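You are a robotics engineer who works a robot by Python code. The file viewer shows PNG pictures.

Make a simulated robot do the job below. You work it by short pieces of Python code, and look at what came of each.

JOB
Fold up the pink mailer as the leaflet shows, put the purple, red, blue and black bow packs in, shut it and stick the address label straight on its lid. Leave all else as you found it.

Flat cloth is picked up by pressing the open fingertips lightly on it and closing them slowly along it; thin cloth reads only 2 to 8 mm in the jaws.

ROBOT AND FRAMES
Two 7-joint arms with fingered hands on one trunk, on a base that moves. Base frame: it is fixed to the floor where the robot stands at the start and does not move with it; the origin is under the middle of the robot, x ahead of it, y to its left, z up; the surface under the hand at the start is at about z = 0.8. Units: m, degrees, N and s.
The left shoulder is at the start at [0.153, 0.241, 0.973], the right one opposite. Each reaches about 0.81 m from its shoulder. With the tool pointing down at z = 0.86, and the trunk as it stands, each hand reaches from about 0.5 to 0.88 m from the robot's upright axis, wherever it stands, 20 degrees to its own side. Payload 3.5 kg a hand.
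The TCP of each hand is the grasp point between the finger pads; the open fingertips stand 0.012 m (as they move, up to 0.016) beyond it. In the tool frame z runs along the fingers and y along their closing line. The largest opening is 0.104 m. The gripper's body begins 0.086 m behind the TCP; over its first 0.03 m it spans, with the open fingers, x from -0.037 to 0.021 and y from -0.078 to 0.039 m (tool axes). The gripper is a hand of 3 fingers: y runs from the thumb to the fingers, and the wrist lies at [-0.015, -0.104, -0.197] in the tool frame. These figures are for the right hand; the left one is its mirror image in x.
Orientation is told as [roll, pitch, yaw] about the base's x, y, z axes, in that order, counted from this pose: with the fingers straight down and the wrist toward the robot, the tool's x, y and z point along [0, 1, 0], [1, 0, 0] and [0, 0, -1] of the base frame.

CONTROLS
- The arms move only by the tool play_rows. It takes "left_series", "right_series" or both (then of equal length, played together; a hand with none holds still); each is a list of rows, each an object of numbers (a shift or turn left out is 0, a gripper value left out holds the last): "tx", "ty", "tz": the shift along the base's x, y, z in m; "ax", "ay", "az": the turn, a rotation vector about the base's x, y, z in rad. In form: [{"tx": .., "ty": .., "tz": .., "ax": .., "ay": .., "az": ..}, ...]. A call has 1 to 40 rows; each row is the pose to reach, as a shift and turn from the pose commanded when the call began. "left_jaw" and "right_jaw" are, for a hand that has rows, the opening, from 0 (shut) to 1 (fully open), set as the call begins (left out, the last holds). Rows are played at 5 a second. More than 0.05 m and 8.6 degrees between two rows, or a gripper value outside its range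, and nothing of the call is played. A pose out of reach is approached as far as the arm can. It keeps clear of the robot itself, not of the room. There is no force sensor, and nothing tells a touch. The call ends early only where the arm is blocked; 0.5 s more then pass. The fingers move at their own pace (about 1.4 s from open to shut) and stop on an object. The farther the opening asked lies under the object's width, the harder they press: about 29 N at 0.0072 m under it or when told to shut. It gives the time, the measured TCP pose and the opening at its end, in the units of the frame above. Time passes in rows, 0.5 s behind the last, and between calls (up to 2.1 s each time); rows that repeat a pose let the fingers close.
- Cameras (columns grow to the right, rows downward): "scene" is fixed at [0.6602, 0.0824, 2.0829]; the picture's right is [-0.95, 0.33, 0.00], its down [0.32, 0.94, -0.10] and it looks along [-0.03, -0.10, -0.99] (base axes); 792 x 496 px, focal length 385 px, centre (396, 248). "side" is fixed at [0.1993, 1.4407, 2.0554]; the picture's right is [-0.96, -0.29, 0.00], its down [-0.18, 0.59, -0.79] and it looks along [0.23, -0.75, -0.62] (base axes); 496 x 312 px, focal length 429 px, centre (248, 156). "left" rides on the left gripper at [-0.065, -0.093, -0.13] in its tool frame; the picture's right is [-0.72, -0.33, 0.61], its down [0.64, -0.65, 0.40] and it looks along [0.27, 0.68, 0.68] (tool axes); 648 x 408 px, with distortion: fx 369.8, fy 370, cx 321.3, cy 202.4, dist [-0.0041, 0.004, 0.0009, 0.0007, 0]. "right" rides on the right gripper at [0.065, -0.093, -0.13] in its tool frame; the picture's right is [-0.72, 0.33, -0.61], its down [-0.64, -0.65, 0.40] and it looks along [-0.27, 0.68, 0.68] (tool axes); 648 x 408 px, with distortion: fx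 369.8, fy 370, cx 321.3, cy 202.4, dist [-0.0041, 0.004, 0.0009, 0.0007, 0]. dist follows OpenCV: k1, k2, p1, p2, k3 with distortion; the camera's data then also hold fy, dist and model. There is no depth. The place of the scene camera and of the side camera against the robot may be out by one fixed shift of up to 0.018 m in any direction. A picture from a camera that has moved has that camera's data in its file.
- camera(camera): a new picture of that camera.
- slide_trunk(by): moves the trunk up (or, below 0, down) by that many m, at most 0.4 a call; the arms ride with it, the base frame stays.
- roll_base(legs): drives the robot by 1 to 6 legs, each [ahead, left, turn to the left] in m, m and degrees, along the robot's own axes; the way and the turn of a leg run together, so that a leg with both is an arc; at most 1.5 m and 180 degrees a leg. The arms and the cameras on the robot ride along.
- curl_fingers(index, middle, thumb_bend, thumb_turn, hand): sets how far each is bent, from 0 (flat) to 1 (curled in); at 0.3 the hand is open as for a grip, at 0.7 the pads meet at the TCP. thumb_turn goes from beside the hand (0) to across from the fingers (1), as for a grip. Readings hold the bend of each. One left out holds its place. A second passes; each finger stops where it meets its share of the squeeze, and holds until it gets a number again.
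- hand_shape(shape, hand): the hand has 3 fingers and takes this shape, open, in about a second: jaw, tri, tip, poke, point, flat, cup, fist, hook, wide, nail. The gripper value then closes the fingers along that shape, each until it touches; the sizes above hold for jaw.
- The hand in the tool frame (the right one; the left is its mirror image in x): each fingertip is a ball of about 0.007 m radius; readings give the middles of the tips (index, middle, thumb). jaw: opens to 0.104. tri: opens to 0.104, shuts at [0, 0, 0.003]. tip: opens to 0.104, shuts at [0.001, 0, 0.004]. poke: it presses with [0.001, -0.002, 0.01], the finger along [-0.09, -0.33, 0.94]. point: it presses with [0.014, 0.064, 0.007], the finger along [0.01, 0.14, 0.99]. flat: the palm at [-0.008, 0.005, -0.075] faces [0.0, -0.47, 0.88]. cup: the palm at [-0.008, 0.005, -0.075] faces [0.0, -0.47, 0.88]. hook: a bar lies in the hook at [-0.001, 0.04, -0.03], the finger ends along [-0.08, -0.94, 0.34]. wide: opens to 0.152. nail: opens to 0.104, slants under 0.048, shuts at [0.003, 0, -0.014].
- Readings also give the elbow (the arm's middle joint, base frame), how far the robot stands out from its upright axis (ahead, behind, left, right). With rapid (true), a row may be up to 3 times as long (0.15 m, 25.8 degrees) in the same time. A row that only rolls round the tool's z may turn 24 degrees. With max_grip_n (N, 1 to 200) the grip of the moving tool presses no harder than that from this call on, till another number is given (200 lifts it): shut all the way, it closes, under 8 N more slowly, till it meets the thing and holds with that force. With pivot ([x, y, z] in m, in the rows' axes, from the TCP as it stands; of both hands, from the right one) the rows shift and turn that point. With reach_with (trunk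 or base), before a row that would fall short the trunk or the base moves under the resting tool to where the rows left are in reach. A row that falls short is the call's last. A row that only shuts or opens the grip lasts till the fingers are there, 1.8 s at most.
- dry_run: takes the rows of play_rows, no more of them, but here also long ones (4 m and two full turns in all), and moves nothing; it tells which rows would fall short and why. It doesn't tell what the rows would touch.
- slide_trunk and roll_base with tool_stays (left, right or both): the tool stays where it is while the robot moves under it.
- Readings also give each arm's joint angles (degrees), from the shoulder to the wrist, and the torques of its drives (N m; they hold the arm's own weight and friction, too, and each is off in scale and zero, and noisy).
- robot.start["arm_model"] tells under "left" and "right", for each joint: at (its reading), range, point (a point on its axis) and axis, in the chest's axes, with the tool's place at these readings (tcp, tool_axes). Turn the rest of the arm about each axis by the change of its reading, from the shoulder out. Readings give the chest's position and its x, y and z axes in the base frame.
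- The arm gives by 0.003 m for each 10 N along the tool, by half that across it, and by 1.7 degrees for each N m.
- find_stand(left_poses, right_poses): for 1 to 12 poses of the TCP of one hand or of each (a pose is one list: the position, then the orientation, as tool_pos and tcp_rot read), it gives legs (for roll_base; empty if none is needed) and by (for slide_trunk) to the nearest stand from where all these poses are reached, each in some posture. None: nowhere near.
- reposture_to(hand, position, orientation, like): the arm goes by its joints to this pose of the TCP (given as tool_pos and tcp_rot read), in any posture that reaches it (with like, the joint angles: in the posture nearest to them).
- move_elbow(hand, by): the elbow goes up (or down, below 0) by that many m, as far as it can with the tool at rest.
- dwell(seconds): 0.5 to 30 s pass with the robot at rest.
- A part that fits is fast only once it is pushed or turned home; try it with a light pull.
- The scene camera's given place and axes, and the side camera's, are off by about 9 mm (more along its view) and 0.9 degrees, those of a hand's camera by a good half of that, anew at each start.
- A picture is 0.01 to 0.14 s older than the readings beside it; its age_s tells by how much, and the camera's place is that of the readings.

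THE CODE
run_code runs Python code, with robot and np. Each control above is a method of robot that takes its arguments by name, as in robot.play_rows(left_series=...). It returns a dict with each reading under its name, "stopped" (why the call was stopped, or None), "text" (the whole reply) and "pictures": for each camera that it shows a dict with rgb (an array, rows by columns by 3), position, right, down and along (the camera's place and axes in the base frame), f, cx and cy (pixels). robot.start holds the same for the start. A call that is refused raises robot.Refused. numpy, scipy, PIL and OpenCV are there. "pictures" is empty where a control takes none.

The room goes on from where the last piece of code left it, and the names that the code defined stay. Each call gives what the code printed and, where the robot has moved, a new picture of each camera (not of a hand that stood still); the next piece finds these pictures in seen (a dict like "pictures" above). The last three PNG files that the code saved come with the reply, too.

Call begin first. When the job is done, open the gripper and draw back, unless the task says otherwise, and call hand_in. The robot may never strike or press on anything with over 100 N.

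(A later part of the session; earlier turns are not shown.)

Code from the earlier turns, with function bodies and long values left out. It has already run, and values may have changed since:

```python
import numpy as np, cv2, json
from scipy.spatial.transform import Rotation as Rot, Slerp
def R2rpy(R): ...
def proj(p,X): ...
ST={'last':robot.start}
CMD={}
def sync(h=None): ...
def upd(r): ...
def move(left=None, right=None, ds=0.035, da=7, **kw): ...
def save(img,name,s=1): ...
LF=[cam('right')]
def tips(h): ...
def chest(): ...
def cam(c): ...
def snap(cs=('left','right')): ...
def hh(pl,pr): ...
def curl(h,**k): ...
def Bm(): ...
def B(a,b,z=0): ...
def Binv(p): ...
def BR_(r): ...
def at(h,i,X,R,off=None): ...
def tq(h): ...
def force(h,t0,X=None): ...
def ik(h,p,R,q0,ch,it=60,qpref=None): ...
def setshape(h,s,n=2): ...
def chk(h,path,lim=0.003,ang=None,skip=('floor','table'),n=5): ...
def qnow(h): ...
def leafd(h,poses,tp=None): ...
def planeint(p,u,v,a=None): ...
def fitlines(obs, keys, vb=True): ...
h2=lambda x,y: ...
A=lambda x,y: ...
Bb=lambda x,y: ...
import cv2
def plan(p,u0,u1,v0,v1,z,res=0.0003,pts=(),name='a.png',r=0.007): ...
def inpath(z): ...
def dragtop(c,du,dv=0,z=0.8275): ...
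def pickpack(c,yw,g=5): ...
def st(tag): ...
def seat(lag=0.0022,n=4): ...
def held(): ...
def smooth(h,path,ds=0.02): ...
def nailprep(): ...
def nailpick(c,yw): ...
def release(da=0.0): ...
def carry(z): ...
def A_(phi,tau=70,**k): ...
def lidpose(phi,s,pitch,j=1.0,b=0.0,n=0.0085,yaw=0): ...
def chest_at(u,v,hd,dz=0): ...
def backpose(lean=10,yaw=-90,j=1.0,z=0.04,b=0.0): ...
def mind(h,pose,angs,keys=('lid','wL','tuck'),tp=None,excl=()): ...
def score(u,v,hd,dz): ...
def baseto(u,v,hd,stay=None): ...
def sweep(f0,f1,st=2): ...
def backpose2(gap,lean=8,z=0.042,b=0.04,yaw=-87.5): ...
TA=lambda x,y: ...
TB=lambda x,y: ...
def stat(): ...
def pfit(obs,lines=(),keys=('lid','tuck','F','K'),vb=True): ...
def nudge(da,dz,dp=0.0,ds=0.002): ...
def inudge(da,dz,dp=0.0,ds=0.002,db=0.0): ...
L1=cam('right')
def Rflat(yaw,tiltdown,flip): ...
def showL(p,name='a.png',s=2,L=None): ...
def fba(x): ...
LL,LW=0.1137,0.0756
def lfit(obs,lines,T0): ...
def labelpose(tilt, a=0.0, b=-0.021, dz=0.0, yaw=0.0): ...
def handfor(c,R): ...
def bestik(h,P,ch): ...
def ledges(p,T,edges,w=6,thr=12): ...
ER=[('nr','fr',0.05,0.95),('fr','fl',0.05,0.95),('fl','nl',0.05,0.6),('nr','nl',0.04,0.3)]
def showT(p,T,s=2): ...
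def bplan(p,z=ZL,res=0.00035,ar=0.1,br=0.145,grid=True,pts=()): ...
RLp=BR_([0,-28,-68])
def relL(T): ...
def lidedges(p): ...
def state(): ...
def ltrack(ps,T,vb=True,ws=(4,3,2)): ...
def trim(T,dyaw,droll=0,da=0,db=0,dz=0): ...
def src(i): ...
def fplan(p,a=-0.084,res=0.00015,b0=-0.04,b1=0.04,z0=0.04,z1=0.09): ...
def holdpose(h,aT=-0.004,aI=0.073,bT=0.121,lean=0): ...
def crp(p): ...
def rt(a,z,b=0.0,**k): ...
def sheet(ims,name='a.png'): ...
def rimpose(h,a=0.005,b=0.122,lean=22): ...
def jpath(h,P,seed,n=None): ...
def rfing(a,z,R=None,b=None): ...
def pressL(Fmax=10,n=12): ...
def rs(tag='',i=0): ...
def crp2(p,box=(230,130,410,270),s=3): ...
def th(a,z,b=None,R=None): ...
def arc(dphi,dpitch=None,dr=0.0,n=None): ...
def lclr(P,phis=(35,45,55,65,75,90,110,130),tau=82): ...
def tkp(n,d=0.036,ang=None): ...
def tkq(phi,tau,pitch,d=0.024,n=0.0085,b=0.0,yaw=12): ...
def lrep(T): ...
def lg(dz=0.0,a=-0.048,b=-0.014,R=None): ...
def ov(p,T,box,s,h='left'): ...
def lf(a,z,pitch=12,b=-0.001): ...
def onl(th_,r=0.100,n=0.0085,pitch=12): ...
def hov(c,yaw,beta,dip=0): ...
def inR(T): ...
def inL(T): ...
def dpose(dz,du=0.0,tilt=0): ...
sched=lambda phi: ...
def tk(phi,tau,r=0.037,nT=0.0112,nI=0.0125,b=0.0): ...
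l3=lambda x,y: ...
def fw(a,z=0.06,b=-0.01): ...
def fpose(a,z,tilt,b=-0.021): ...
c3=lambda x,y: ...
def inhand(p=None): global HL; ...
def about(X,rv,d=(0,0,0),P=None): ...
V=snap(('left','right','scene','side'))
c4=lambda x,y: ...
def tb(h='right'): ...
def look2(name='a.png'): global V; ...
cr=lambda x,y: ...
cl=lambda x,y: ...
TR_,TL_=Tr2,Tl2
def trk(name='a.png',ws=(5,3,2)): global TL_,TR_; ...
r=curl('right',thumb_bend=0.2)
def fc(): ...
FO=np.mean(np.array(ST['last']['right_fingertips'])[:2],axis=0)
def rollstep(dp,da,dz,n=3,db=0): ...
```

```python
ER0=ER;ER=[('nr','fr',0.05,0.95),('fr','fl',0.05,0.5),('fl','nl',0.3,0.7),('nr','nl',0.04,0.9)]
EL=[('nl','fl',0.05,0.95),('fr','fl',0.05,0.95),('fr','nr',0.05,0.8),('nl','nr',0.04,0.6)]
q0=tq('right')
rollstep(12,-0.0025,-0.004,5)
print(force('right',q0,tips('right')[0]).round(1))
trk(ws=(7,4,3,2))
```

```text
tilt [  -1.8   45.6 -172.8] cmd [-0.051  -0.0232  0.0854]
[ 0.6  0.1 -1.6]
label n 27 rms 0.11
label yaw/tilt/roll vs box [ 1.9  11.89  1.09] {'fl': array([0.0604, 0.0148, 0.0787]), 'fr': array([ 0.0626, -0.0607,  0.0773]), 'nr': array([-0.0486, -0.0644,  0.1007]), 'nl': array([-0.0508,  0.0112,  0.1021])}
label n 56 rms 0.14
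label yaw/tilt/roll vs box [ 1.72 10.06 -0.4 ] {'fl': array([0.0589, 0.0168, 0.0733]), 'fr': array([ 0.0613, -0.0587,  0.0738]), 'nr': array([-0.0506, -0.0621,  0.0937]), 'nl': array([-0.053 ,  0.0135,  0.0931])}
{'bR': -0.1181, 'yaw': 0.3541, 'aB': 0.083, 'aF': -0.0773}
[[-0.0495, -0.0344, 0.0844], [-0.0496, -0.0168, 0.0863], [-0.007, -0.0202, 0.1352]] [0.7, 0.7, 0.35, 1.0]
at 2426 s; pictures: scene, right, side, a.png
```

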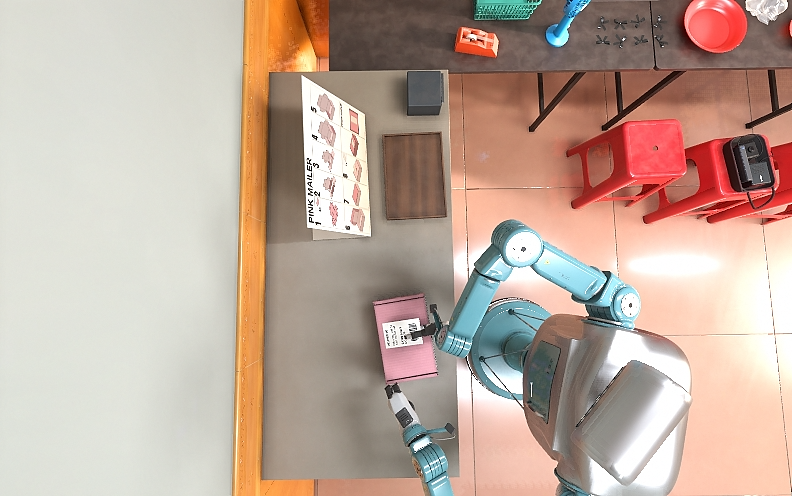

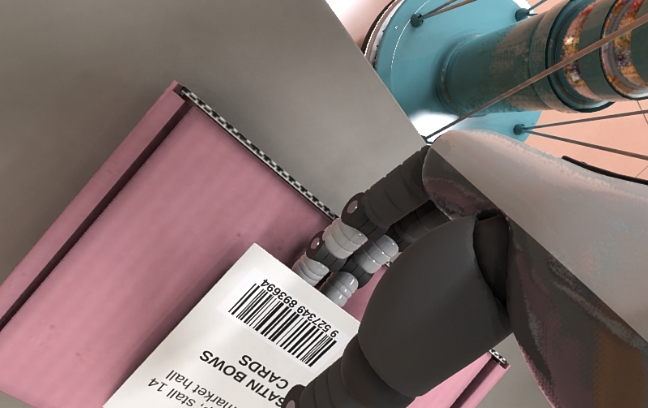

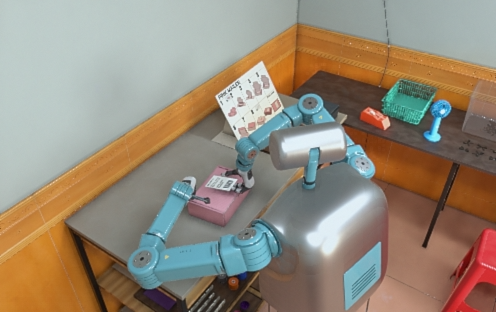

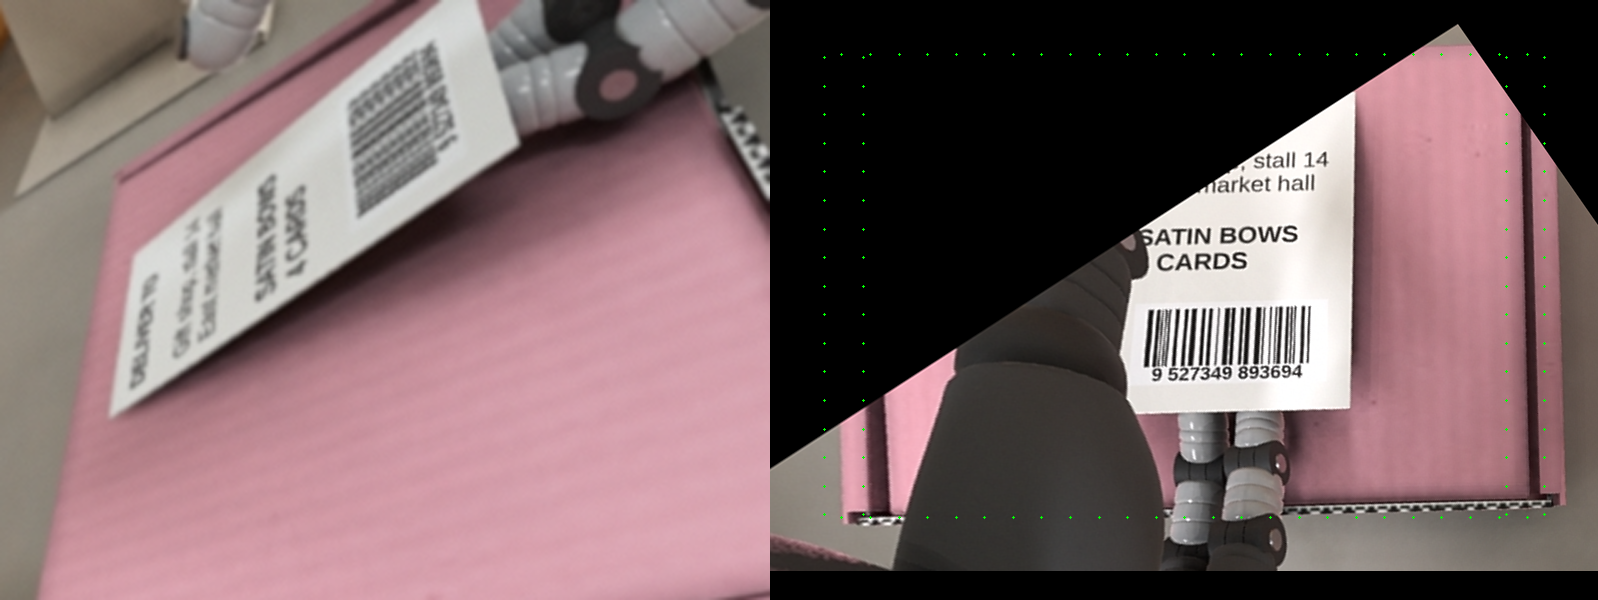

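```python
def trk(name='a.png',ws=(5,3,2)):
    global TL_,V
    V=snap(('left','right'))
    TL_,_=ltrack([(V['left'],EL)],TL_,ws=ws);relL(TL_);tb()
    a=cv2.resize(V['left']['rgb'][0:200,360:648],None,fx=3,fy=3,interpolation=cv2.INTER_CUBIC)
    b=cv2.resize(V['right']['rgb'][208:408,180:420],None,fx=3,fy=3,interpolation=cv2.INTER_CUBIC)
    save(np.hstack([a,b]),name)
rollstep(0,-0.003,-0.0005,3)
trk()
```

```text
tilt [  -1.8   45.6 -172.8] cmd [-0.054  -0.0232  0.0849]
label n 56 rms 0.17
label yaw/tilt/roll vs box [ 1.53  9.42 -0.37] {'fl': array([0.0591, 0.0169, 0.0732]), 'fr': array([ 0.0612, -0.0587,  0.0737]), 'nr': array([-0.0509, -0.0617,  0.0923]), 'nl': array([-0.053 ,  0.0139,  0.0918])}
[[-0.0545, -0.0322, 0.0854], [-0.0545, -0.0147, 0.0873], [-0.012, -0.018, 0.1362]] [0.7, 0.7, 0.35, 1.0]
at 2427 s; pictures: scene, right, side, a.png
```

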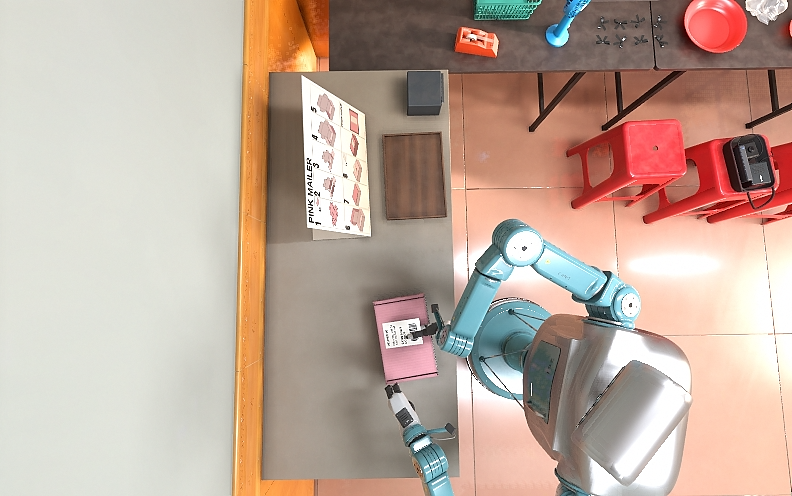

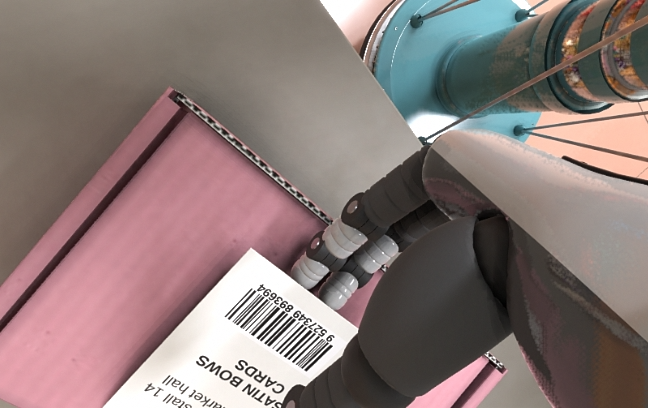

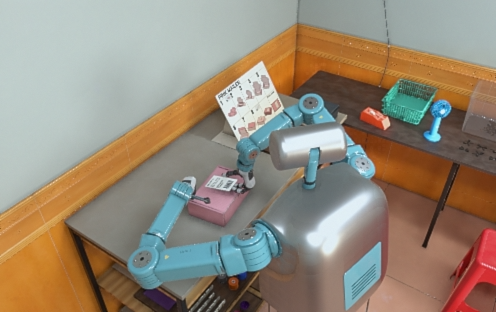

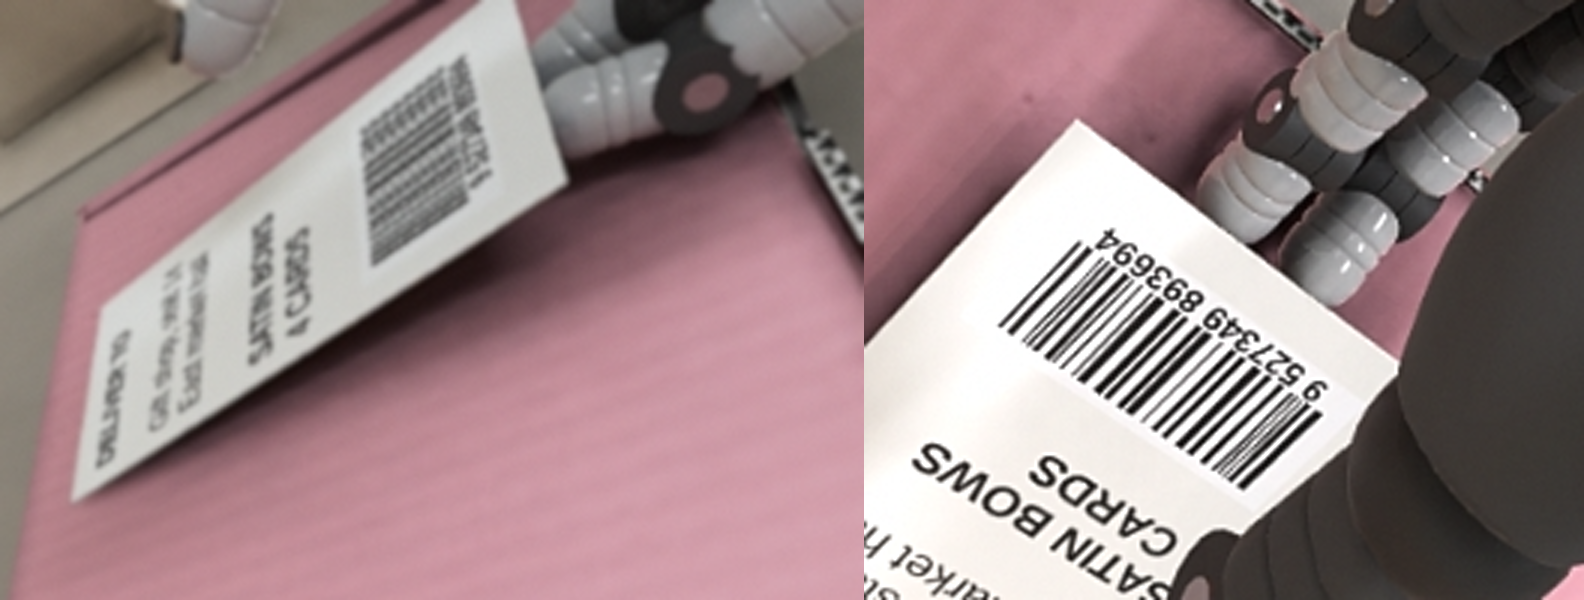

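```python
q0=tq('right')
for k in range(3):
    rollstep(0,0,-0.001,1)
    p=cam('left');TL_,_=ltrack([(p,EL)],TL_,vb=False);print('near h mm %.1f'%(1000*LL*np.sin(np.radians(Rot.from_matrix(Bm().T@TL_[1]).as_euler('xyz',degrees=True)[1]))),force('right',q0,tips('right')[0]).round(1));tb()
trk()
```

```text
tilt [  -1.8   45.6 -172.8] cmd [-0.054  -0.0232  0.0839]
near h mm 17.4 [-1.3 -0.5  2.3]
[[-0.0525, -0.0338, 0.0829], [-0.0525, -0.0162, 0.0848], [-0.01, -0.0196, 0.1337]] [0.7, 0.7, 0.35, 1.0]
tilt [  -1.8   45.6 -172.8] cmd [-0.054  -0.0232  0.0829]
near h mm 16.3 [-1.  -0.4  1.8]
[[-0.0525, -0.0332, 0.0828], [-0.0525, -0.0156, 0.0847], [-0.01, -0.019, 0.1336]] [0.7, 0.7, 0.35, 1.0]
tilt [  -1.8   45.6 -172.8] cmd [-0.054  -0.0232  0.0819]
near h mm 15.1 [-1.2 -0.2  2. ]
[[-0.0524, -0.0335, 0.0824], [-0.0525, -0.0159, 0.0843], [-0.01, -0.0193, 0.1332]] [0.7, 0.7, 0.35, 1.0]
label n 56 rms 0.14
label yaw/tilt/roll vs box [ 1.46  7.64 -0.38] {'fl': array([0.0601, 0.0166, 0.0732]), 'fr': array([ 0.0621, -0.0589,  0.0737]), 'nr': array([-0.0506, -0.0618,  0.0888]), 'nl': array([-0.0526,  0.0138,  0.0883])}
[[-0.0524, -0.0335, 0.0824], [-0.0525, -0.0159, 0.0843], [-0.01, -0.0193, 0.1332]] [0.7, 0.7, 0.35, 1.0]
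at 2429 s; pictures: scene, right, side, a.png
```

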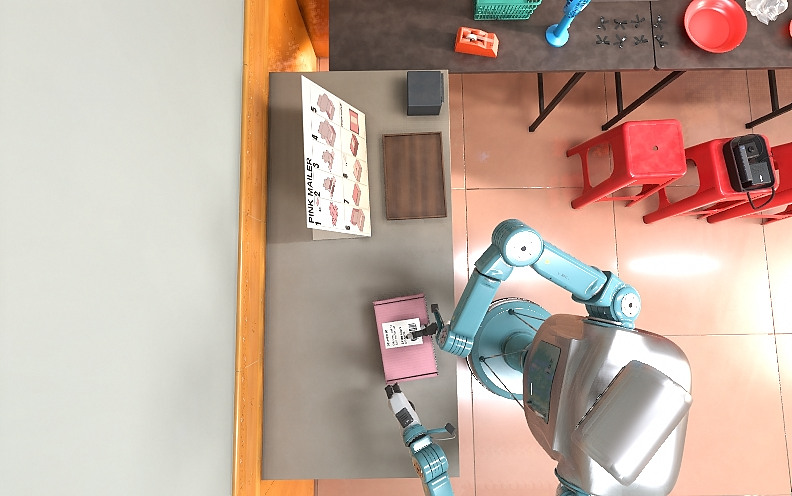

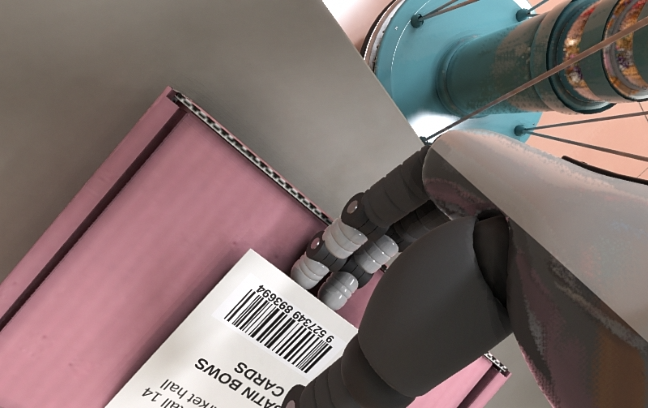

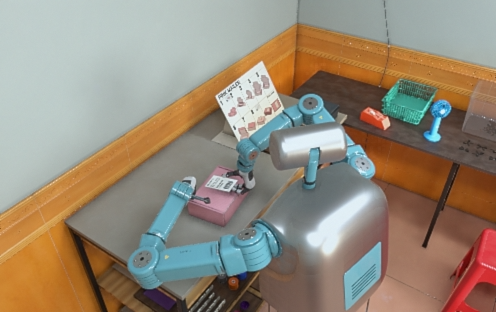

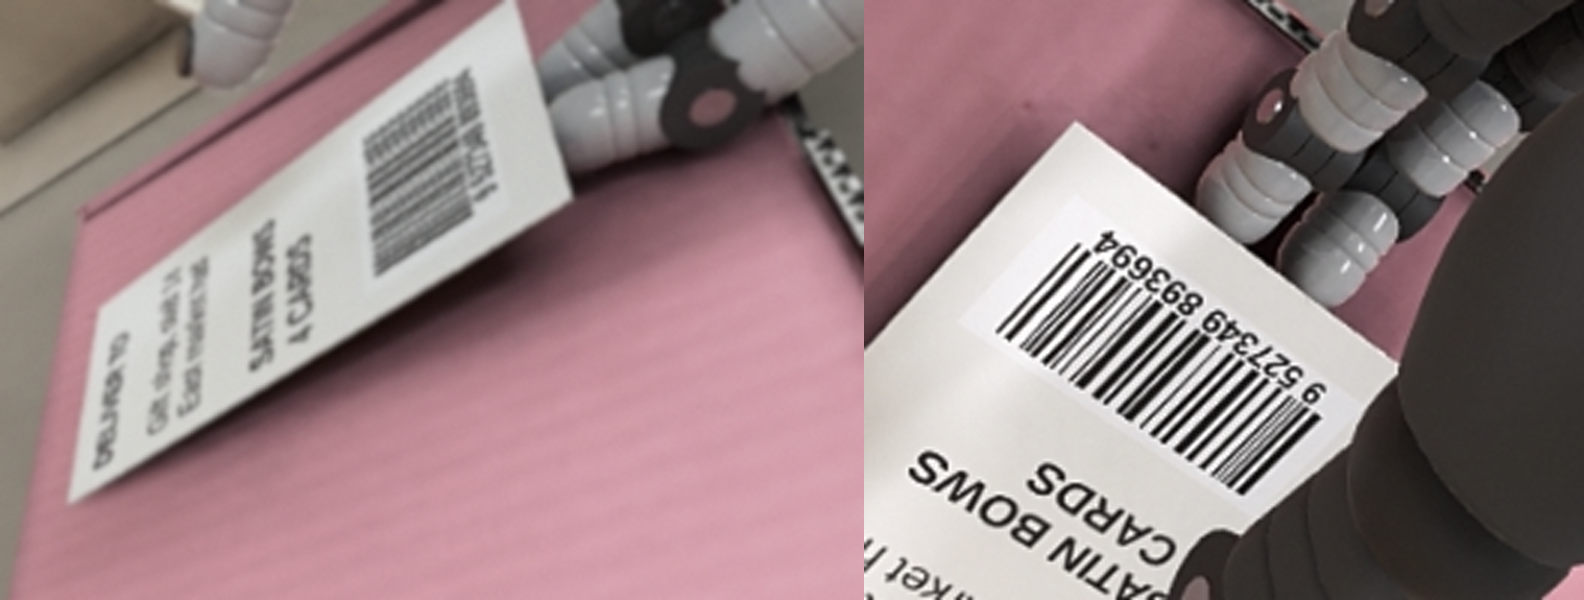

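```python
def nh(): return 1000*LL*np.sin(np.radians(Rot.from_matrix(Bm().T@TL_[1]).as_euler('xyz',degrees=True)[1]))
for k in range(5):
    rollstep(0,-0.0007,0,1)
    p=cam('left');TL_,ln=ltrack([(p,EL)],TL_,vb=True,ws=(6,3,2));print('near h mm %.1f'%nh(),force('right',q0,tips('right')[0]).round(1))
    if nh()<9: break
trk()
```

```text
tilt [  -1.8   45.6 -172.8] cmd [-0.0547 -0.0232  0.0819]
label n 56 rms 0.16
near h mm 13.6 [-0.3 -0.   0. ]
tilt [  -1.8   45.6 -172.8] cmd [-0.0554 -0.0232  0.0819]
label n 29 rms 0.20
near h mm 2.4 [-0.5  0.1  0.6]
label n 52 rms 0.13
label yaw/tilt/roll vs box [-0.16 -1.39  0.03] {'fl': array([0.0646, 0.0164, 0.0735]), 'fr': array([ 0.0644, -0.0592,  0.0734]), 'nr': array([-0.0493, -0.0589,  0.0707]), 'nl': array([-0.049 ,  0.0167,  0.0707])}
[[-0.0561, -0.0308, 0.0821], [-0.0561, -0.0132, 0.084], [-0.0136, -0.0166, 0.1329]] [0.7, 0.7, 0.35, 1.0]
at 2430 s; pictures: scene, side, a.png
```

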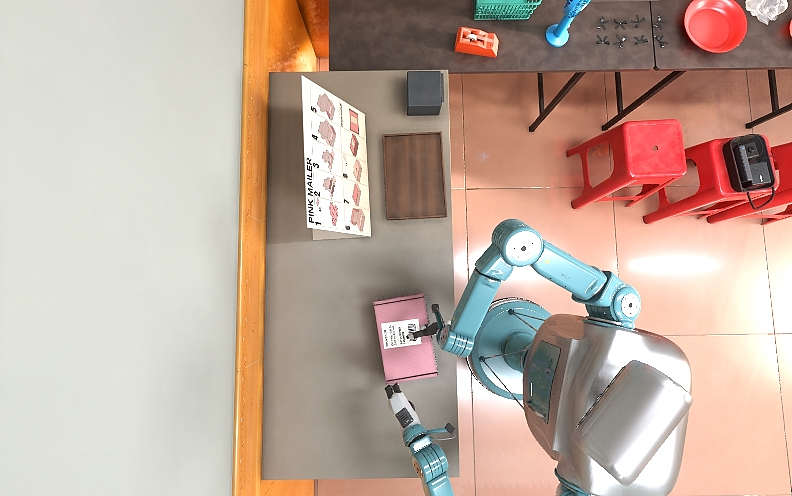

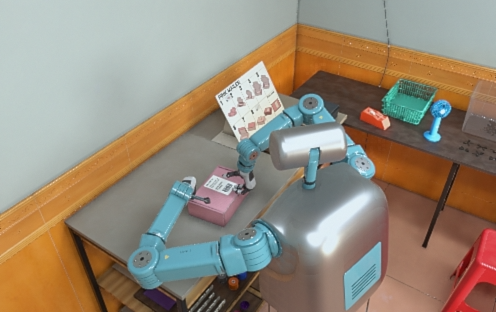

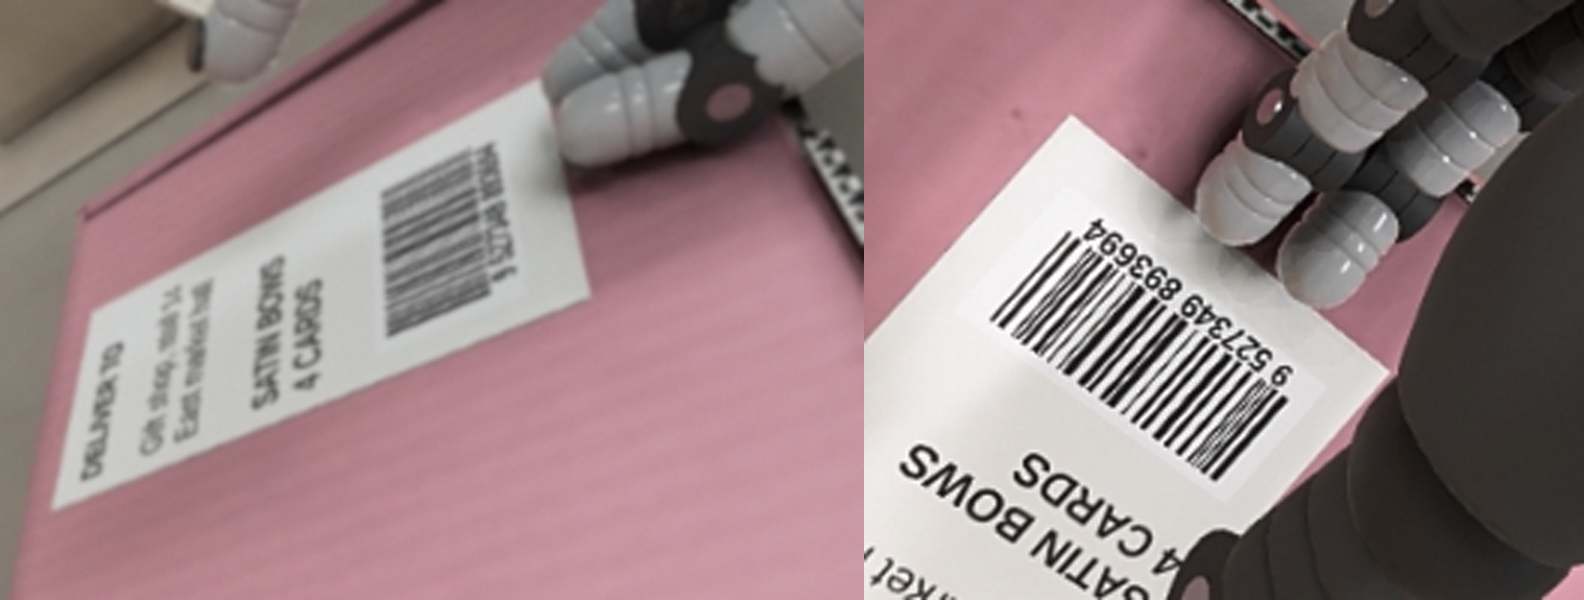

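```python
rollstep(0,-0.002,0.006,2)
rollstep(-10,-0.01,0.05,4)
V=snap(('left','right'))
TL_,ln=ltrack([(V['left'],EL)],TL_);relL(TL_)
save(np.hstack([bplan(V['left']),bplan(V['right'])]),'a.png')
```

```text
tilt [  -1.8   45.6 -172.8] cmd [-0.0574 -0.0232  0.0879]
tilt [  -2.    55.6 -172.9] cmd [-0.0674 -0.0232  0.1379]
label n 56 rms 0.10
label yaw/tilt/roll vs box [-0.21 -1.42 -0.02] {'fl': array([0.0647, 0.0161, 0.0735]), 'fr': array([ 0.0645, -0.0595,  0.0735]), 'nr': array([-0.0492, -0.059 ,  0.0707]), 'nl': array([-0.0489,  0.0166,  0.0707])}
at 2432 s; pictures: scene, right, side, a.png
```

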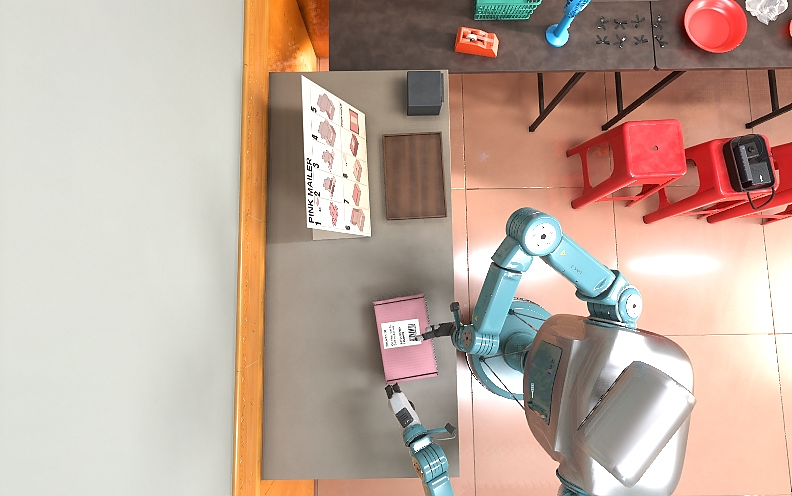

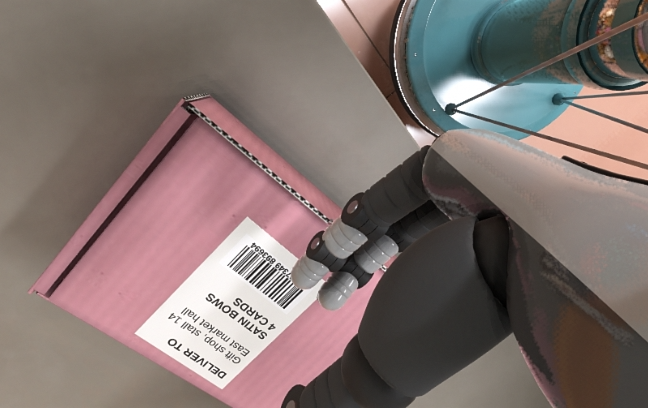

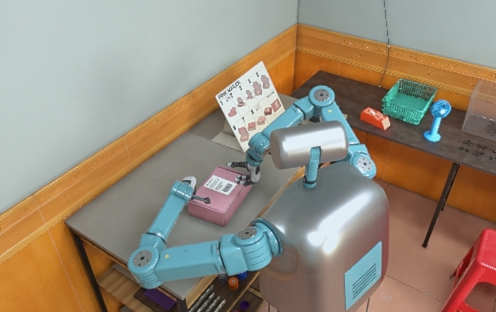

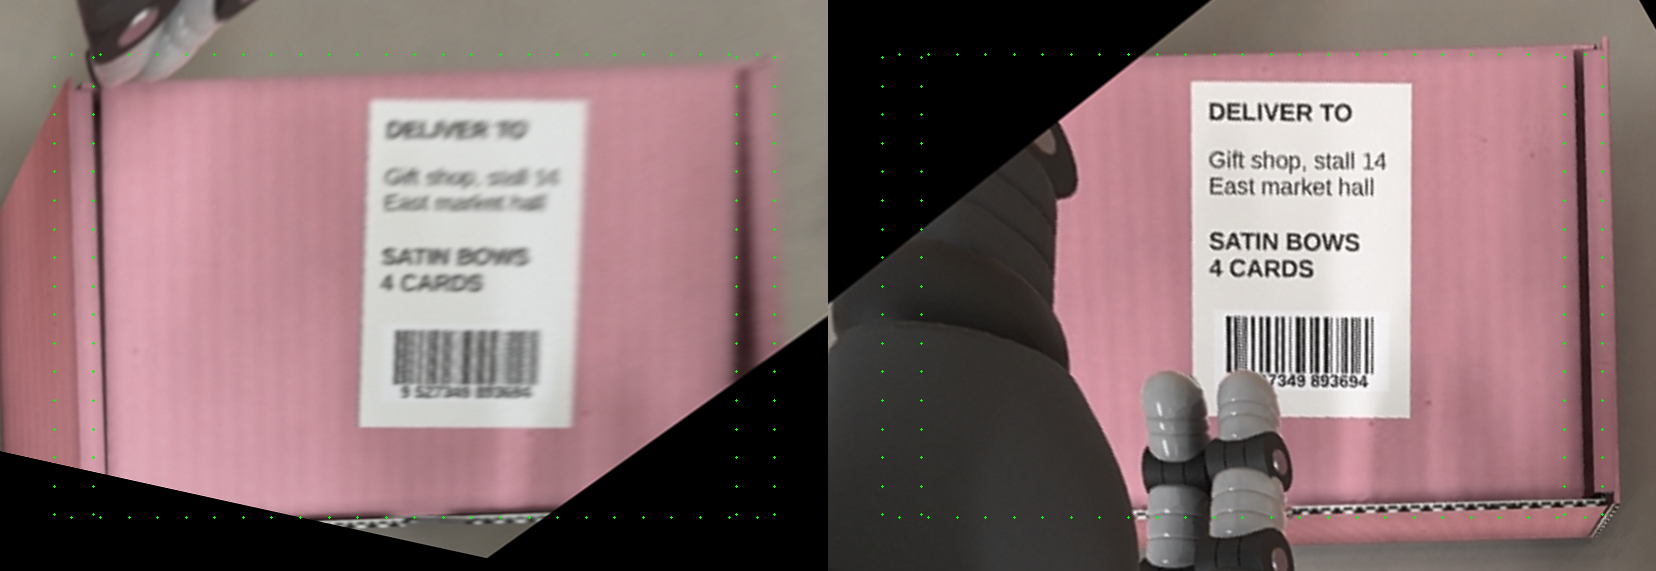

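```python
import os,glob
print(os.getcwd());print(sorted(glob.glob('*.png'))[:80])
import re
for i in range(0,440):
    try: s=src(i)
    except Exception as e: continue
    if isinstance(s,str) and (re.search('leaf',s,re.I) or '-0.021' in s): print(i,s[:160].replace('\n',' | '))
```

```text
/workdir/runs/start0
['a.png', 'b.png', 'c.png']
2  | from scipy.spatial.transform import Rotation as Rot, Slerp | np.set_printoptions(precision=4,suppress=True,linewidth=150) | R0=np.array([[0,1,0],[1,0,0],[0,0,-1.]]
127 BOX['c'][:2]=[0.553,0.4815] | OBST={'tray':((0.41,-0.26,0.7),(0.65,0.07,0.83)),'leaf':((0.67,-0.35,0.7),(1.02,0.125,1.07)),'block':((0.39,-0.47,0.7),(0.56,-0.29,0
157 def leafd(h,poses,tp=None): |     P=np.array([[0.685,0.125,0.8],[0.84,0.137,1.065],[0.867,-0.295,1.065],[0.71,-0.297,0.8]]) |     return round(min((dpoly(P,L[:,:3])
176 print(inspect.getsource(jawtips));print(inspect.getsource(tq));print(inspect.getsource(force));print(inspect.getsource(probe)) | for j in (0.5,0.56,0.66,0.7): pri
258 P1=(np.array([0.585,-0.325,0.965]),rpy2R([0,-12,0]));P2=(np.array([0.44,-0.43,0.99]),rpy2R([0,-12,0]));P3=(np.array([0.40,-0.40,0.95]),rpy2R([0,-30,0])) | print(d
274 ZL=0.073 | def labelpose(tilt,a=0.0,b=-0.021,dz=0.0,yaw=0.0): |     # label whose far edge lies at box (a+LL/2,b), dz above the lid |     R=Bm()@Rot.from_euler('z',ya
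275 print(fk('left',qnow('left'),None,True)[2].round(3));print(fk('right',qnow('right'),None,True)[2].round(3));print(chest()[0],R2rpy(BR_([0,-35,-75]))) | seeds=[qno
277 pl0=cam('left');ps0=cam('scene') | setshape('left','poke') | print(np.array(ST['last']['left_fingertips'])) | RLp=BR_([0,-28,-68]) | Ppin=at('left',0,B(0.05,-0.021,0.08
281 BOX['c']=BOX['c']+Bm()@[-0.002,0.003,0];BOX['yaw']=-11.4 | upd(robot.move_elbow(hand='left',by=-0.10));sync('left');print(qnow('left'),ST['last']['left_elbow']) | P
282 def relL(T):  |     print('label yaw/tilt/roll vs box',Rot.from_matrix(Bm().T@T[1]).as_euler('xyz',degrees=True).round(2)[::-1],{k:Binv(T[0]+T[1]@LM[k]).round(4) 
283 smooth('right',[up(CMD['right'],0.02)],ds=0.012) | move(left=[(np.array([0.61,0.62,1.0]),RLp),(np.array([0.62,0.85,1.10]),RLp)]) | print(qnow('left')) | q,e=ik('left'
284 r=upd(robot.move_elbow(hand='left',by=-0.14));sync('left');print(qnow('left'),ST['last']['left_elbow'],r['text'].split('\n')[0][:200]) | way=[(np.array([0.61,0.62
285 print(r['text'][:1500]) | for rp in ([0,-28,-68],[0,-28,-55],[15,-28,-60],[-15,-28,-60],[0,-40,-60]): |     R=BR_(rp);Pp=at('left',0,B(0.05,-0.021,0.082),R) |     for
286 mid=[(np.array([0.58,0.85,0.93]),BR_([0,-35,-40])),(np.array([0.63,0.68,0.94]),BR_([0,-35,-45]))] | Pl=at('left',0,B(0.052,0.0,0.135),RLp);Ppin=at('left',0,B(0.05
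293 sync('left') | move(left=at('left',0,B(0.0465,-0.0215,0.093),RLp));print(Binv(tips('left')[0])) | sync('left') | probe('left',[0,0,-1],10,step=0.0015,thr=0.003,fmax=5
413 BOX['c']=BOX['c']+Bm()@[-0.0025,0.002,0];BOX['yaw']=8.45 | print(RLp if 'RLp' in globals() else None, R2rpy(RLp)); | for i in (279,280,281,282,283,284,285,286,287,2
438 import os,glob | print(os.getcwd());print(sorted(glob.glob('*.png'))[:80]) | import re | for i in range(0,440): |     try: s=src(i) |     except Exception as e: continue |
at 2432 s; pictures: none, as the robot has not moved
```

```python
pics=[k for k,v in globals().items() if isinstance(v,dict) and 'rgb' in v]
print(type(LF),len(LF))
save(LF[1]['rgb'],'a.png',2)
save(L1['rgb'],'b.png',2)
```

```text
<class 'list'> 2
at 2432 s; pictures: a.png, b.png
```

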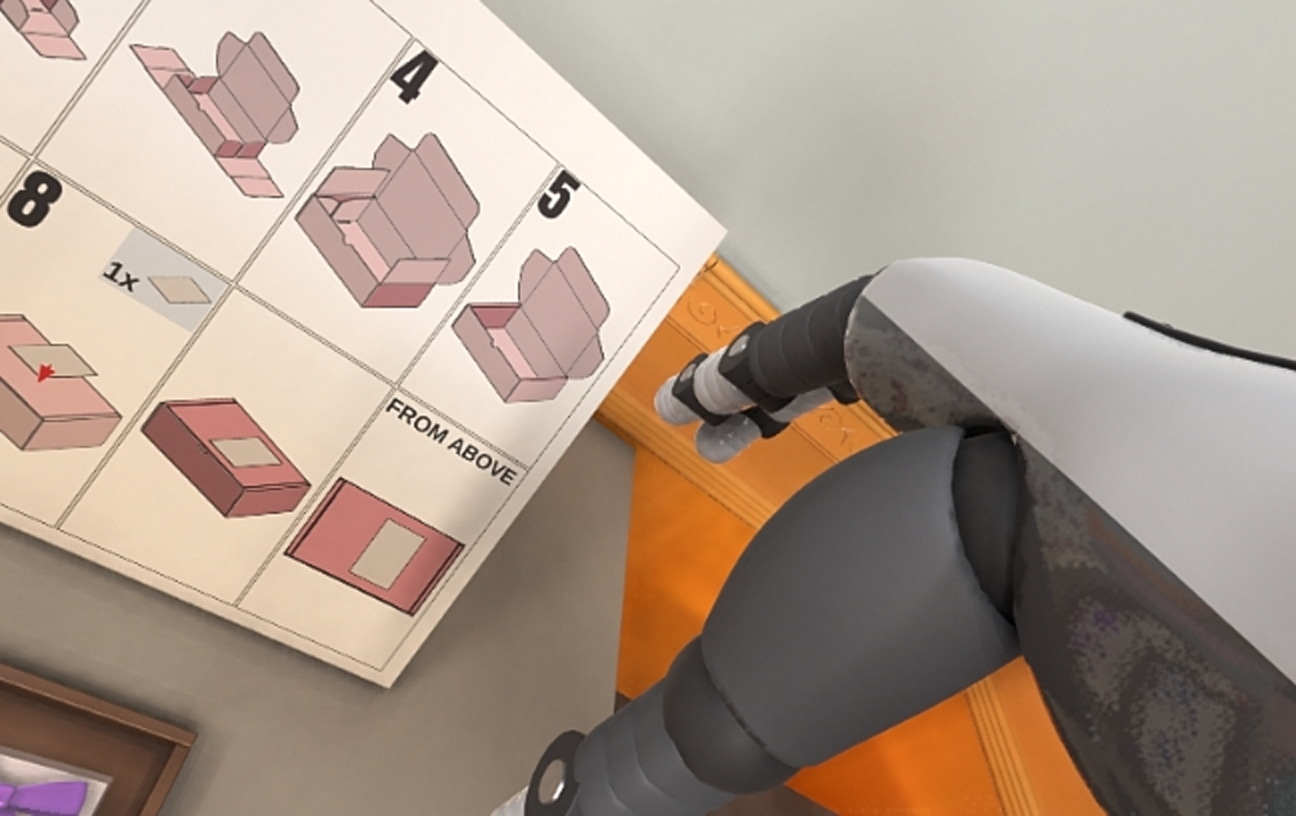

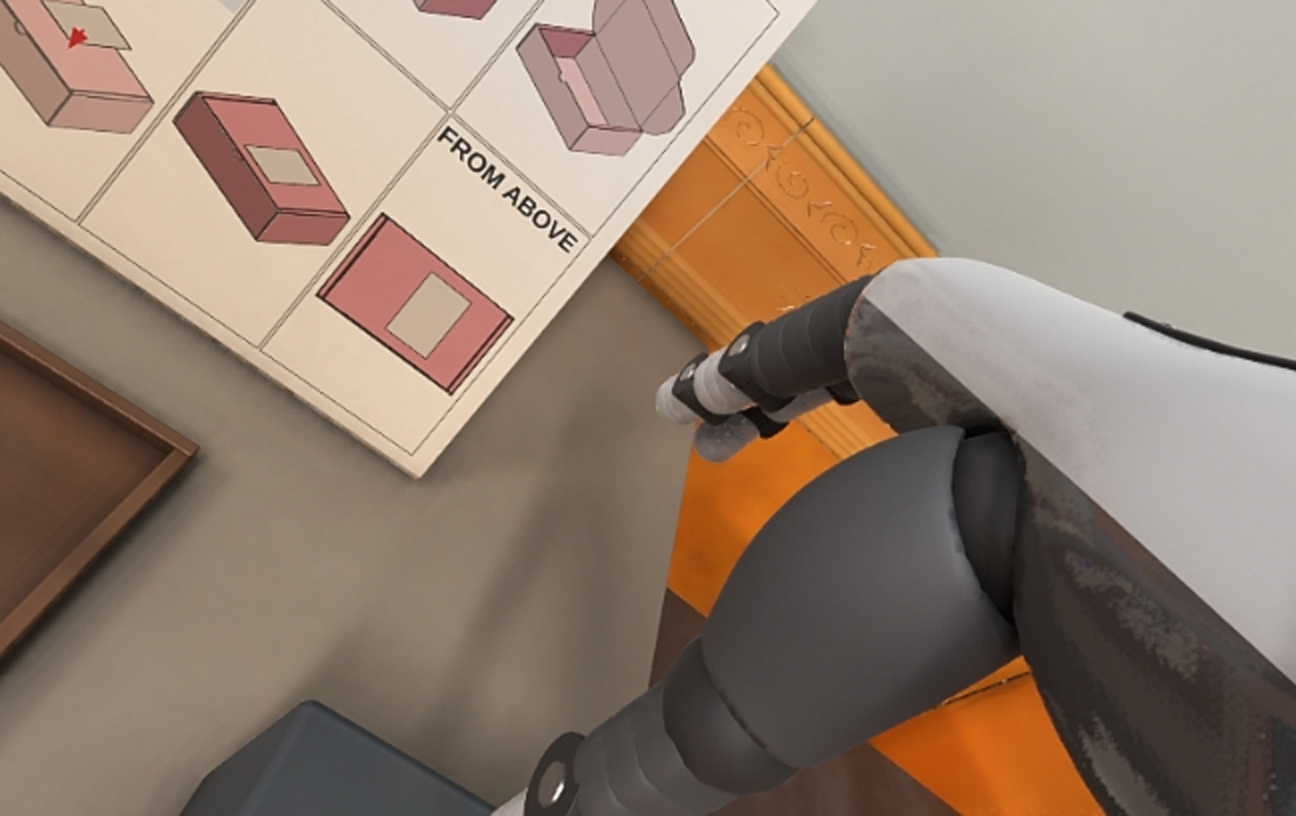

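```python
def rect(p,q,W=756,H=486):
    q=np.array([h2(*x) for x in q],np.float32);M=cv2.getPerspectiveTransform(q,np.float32([[50,50],[50+W,50],[50+W,50+H],[50,50+H]]))
    return cv2.warpPerspective(p['rgb'],M,(W+100,H+100),flags=cv2.INTER_CUBIC)
save(np.hstack([rect(L1,[(382,213),(514,319),(451,394),(317,293)]),rect(LF[1],[(339,478),(464,545),(414,615),(285,552)])]),'a.png')
for rp in ([0,-28,-68],[0,-20,-60],[0,-28,-55],[0,-15,-60]):
    for X in (B(0.055,0.008,0.083),B(0.0,0.008,0.083)):
        P=at('left',0,X,BR_(rp));q,e=ik('left',*P,qnow('left'),chest());print(rp,Binv(X),q.round(0),round(e,1),'hh',hh(P,CMD['right']))
```

```text
[0, -28, -68] [0.055 0.008 0.083] [ 72.  36. -71. 100.  47. -32.  21.] 0.0 hh 0.07497492202561101
[0, -28, -68] [0.    0.008 0.083] [ 66.  36. -68. 112.  35. -39.  32.] 0.0 hh 0.03546213175477276
[0, -20, -60] [0.055 0.008 0.083] [ 77.  33. -74. 101.  41. -46.  36.] 0.0 hh 0.07094985059109138
[0, -20, -60] [0.    0.008 0.083] [ 72.  32. -71. 113.  32. -55.  42.] 0.0 hh 0.02878104858556233
[0, -28, -55] [0.055 0.008 0.083] [ 67.  33. -67. 107.  23. -46.  45.] 0.0 hh 0.06922330023520393
[0, -28, -55] [0.    0.008 0.083] [ 62.  32. -66. 117.  15. -55.  49.] 0.0 hh 0.03348242494593093
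[0, -15, -60] [0.055 0.008 0.083] [ 79.  31. -73.  99.  47. -51.  32.] 0.0 hh 0.06954162365280037
[0, -15, -60] [0.    0.008 0.083] [ 77.  31. -73. 110.  39. -58.  41.] 0.0 hh 0.026262765040578784
at 2432 s; pictures: a.png
```

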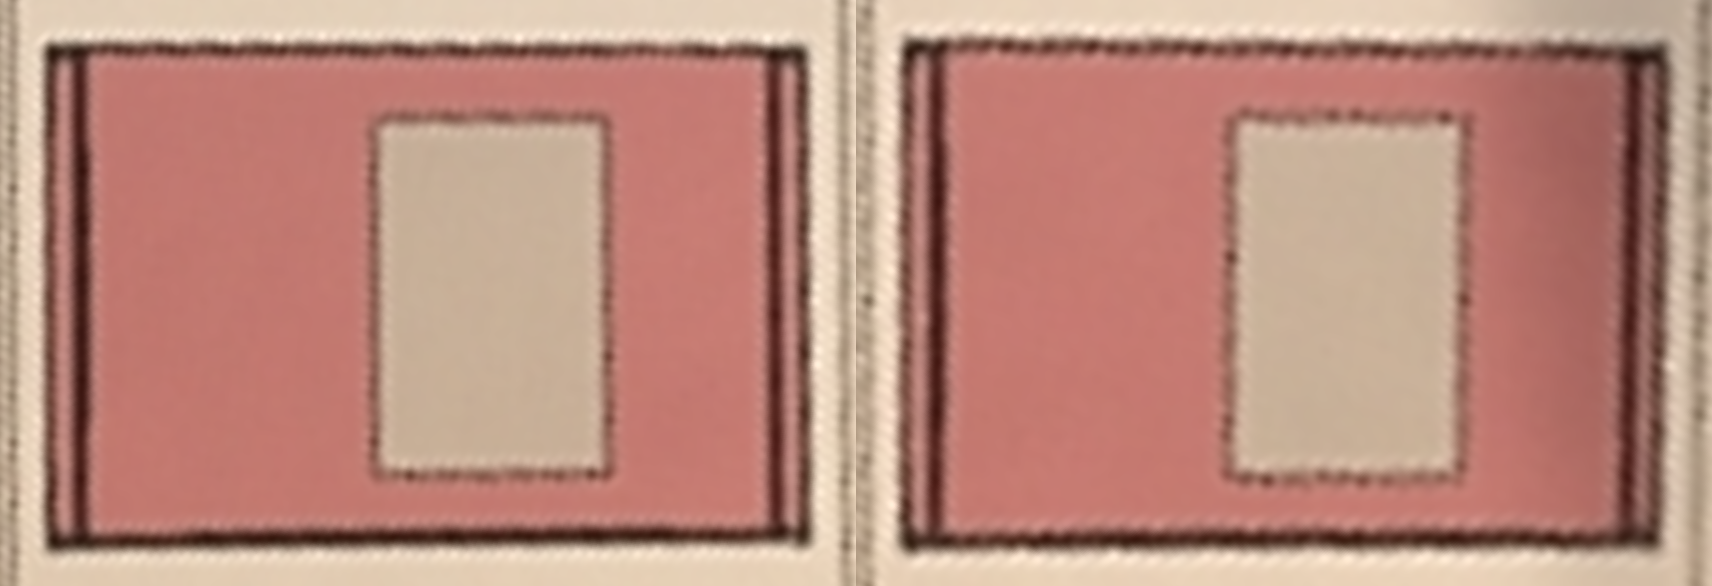

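```python
setshape('left','poke')
sync('left')
Xp=B(0.053,0.006,0.100)
path=[at('left',0,B(0.055,0.08,0.115),RLp),at('left',0,Xp,RLp)]
chk('left',path)
move(left=path,ds=0.02);print(Binv(tips('left')[0]))
ER=[('nr','fr',0.05,0.95),('fr','fl',0.05,0.6),('fl','nl',0.4,0.7),('nr','nl',0.04,0.25)]
p=cam('right')
TR_=(TL_[0]+Bm()@[0.003,0,0.004],TL_[1])
TR_,ln=ltrack([(p,ER)],TR_,ws=(9,6,3,2));relL(TR_)
def lplan(p,T,res=0.0003,ar=0.105,br=0.15):
    na,nb=int(2*ar/res),int(2*br/res);a=ar-np.arange(na)*res;b=br-np.arange(nb)*res
    A,Bb=np.meshgrid(a,b,indexing='ij');X=T[0]+np.c_[A.ravel(),Bb.ravel(),np.zeros(A.size)]@T[1].T
    uv=proj(p,X).astype(np.float32);return cv2.remap(p['rgb'],uv[:,0].reshape(na,nb),uv[:,1].reshape(na,nb),cv2.INTER_CUBIC)
save(lplan(p,TR_),'a.png');save(ov(p,TR_,(0,80,400,408),3,'left'),'b.png')
```

```text
left poke [0.71, 0.93, 1.0, 1.0] [[-0.0018, 0.0018, 0.0026], [0.0085, -0.0033, -0.047], [-0.0064, -0.0036, -0.041]]
left contacts {} | every row is in reach
[0.0539 0.0062 0.0989]
label n 56 rms 0.07
label yaw/tilt/roll vs box [-0.69 -1.6   0.11] {'fl': array([0.0675, 0.0151, 0.0789]), 'fr': array([ 0.0666, -0.0605,  0.0787]), 'nr': array([-0.0471, -0.0592,  0.0755]), 'nl': array([-0.0462,  0.0164,  0.0757])}
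at 2438 s; pictures: scene, left, side, a.png, b.png
```

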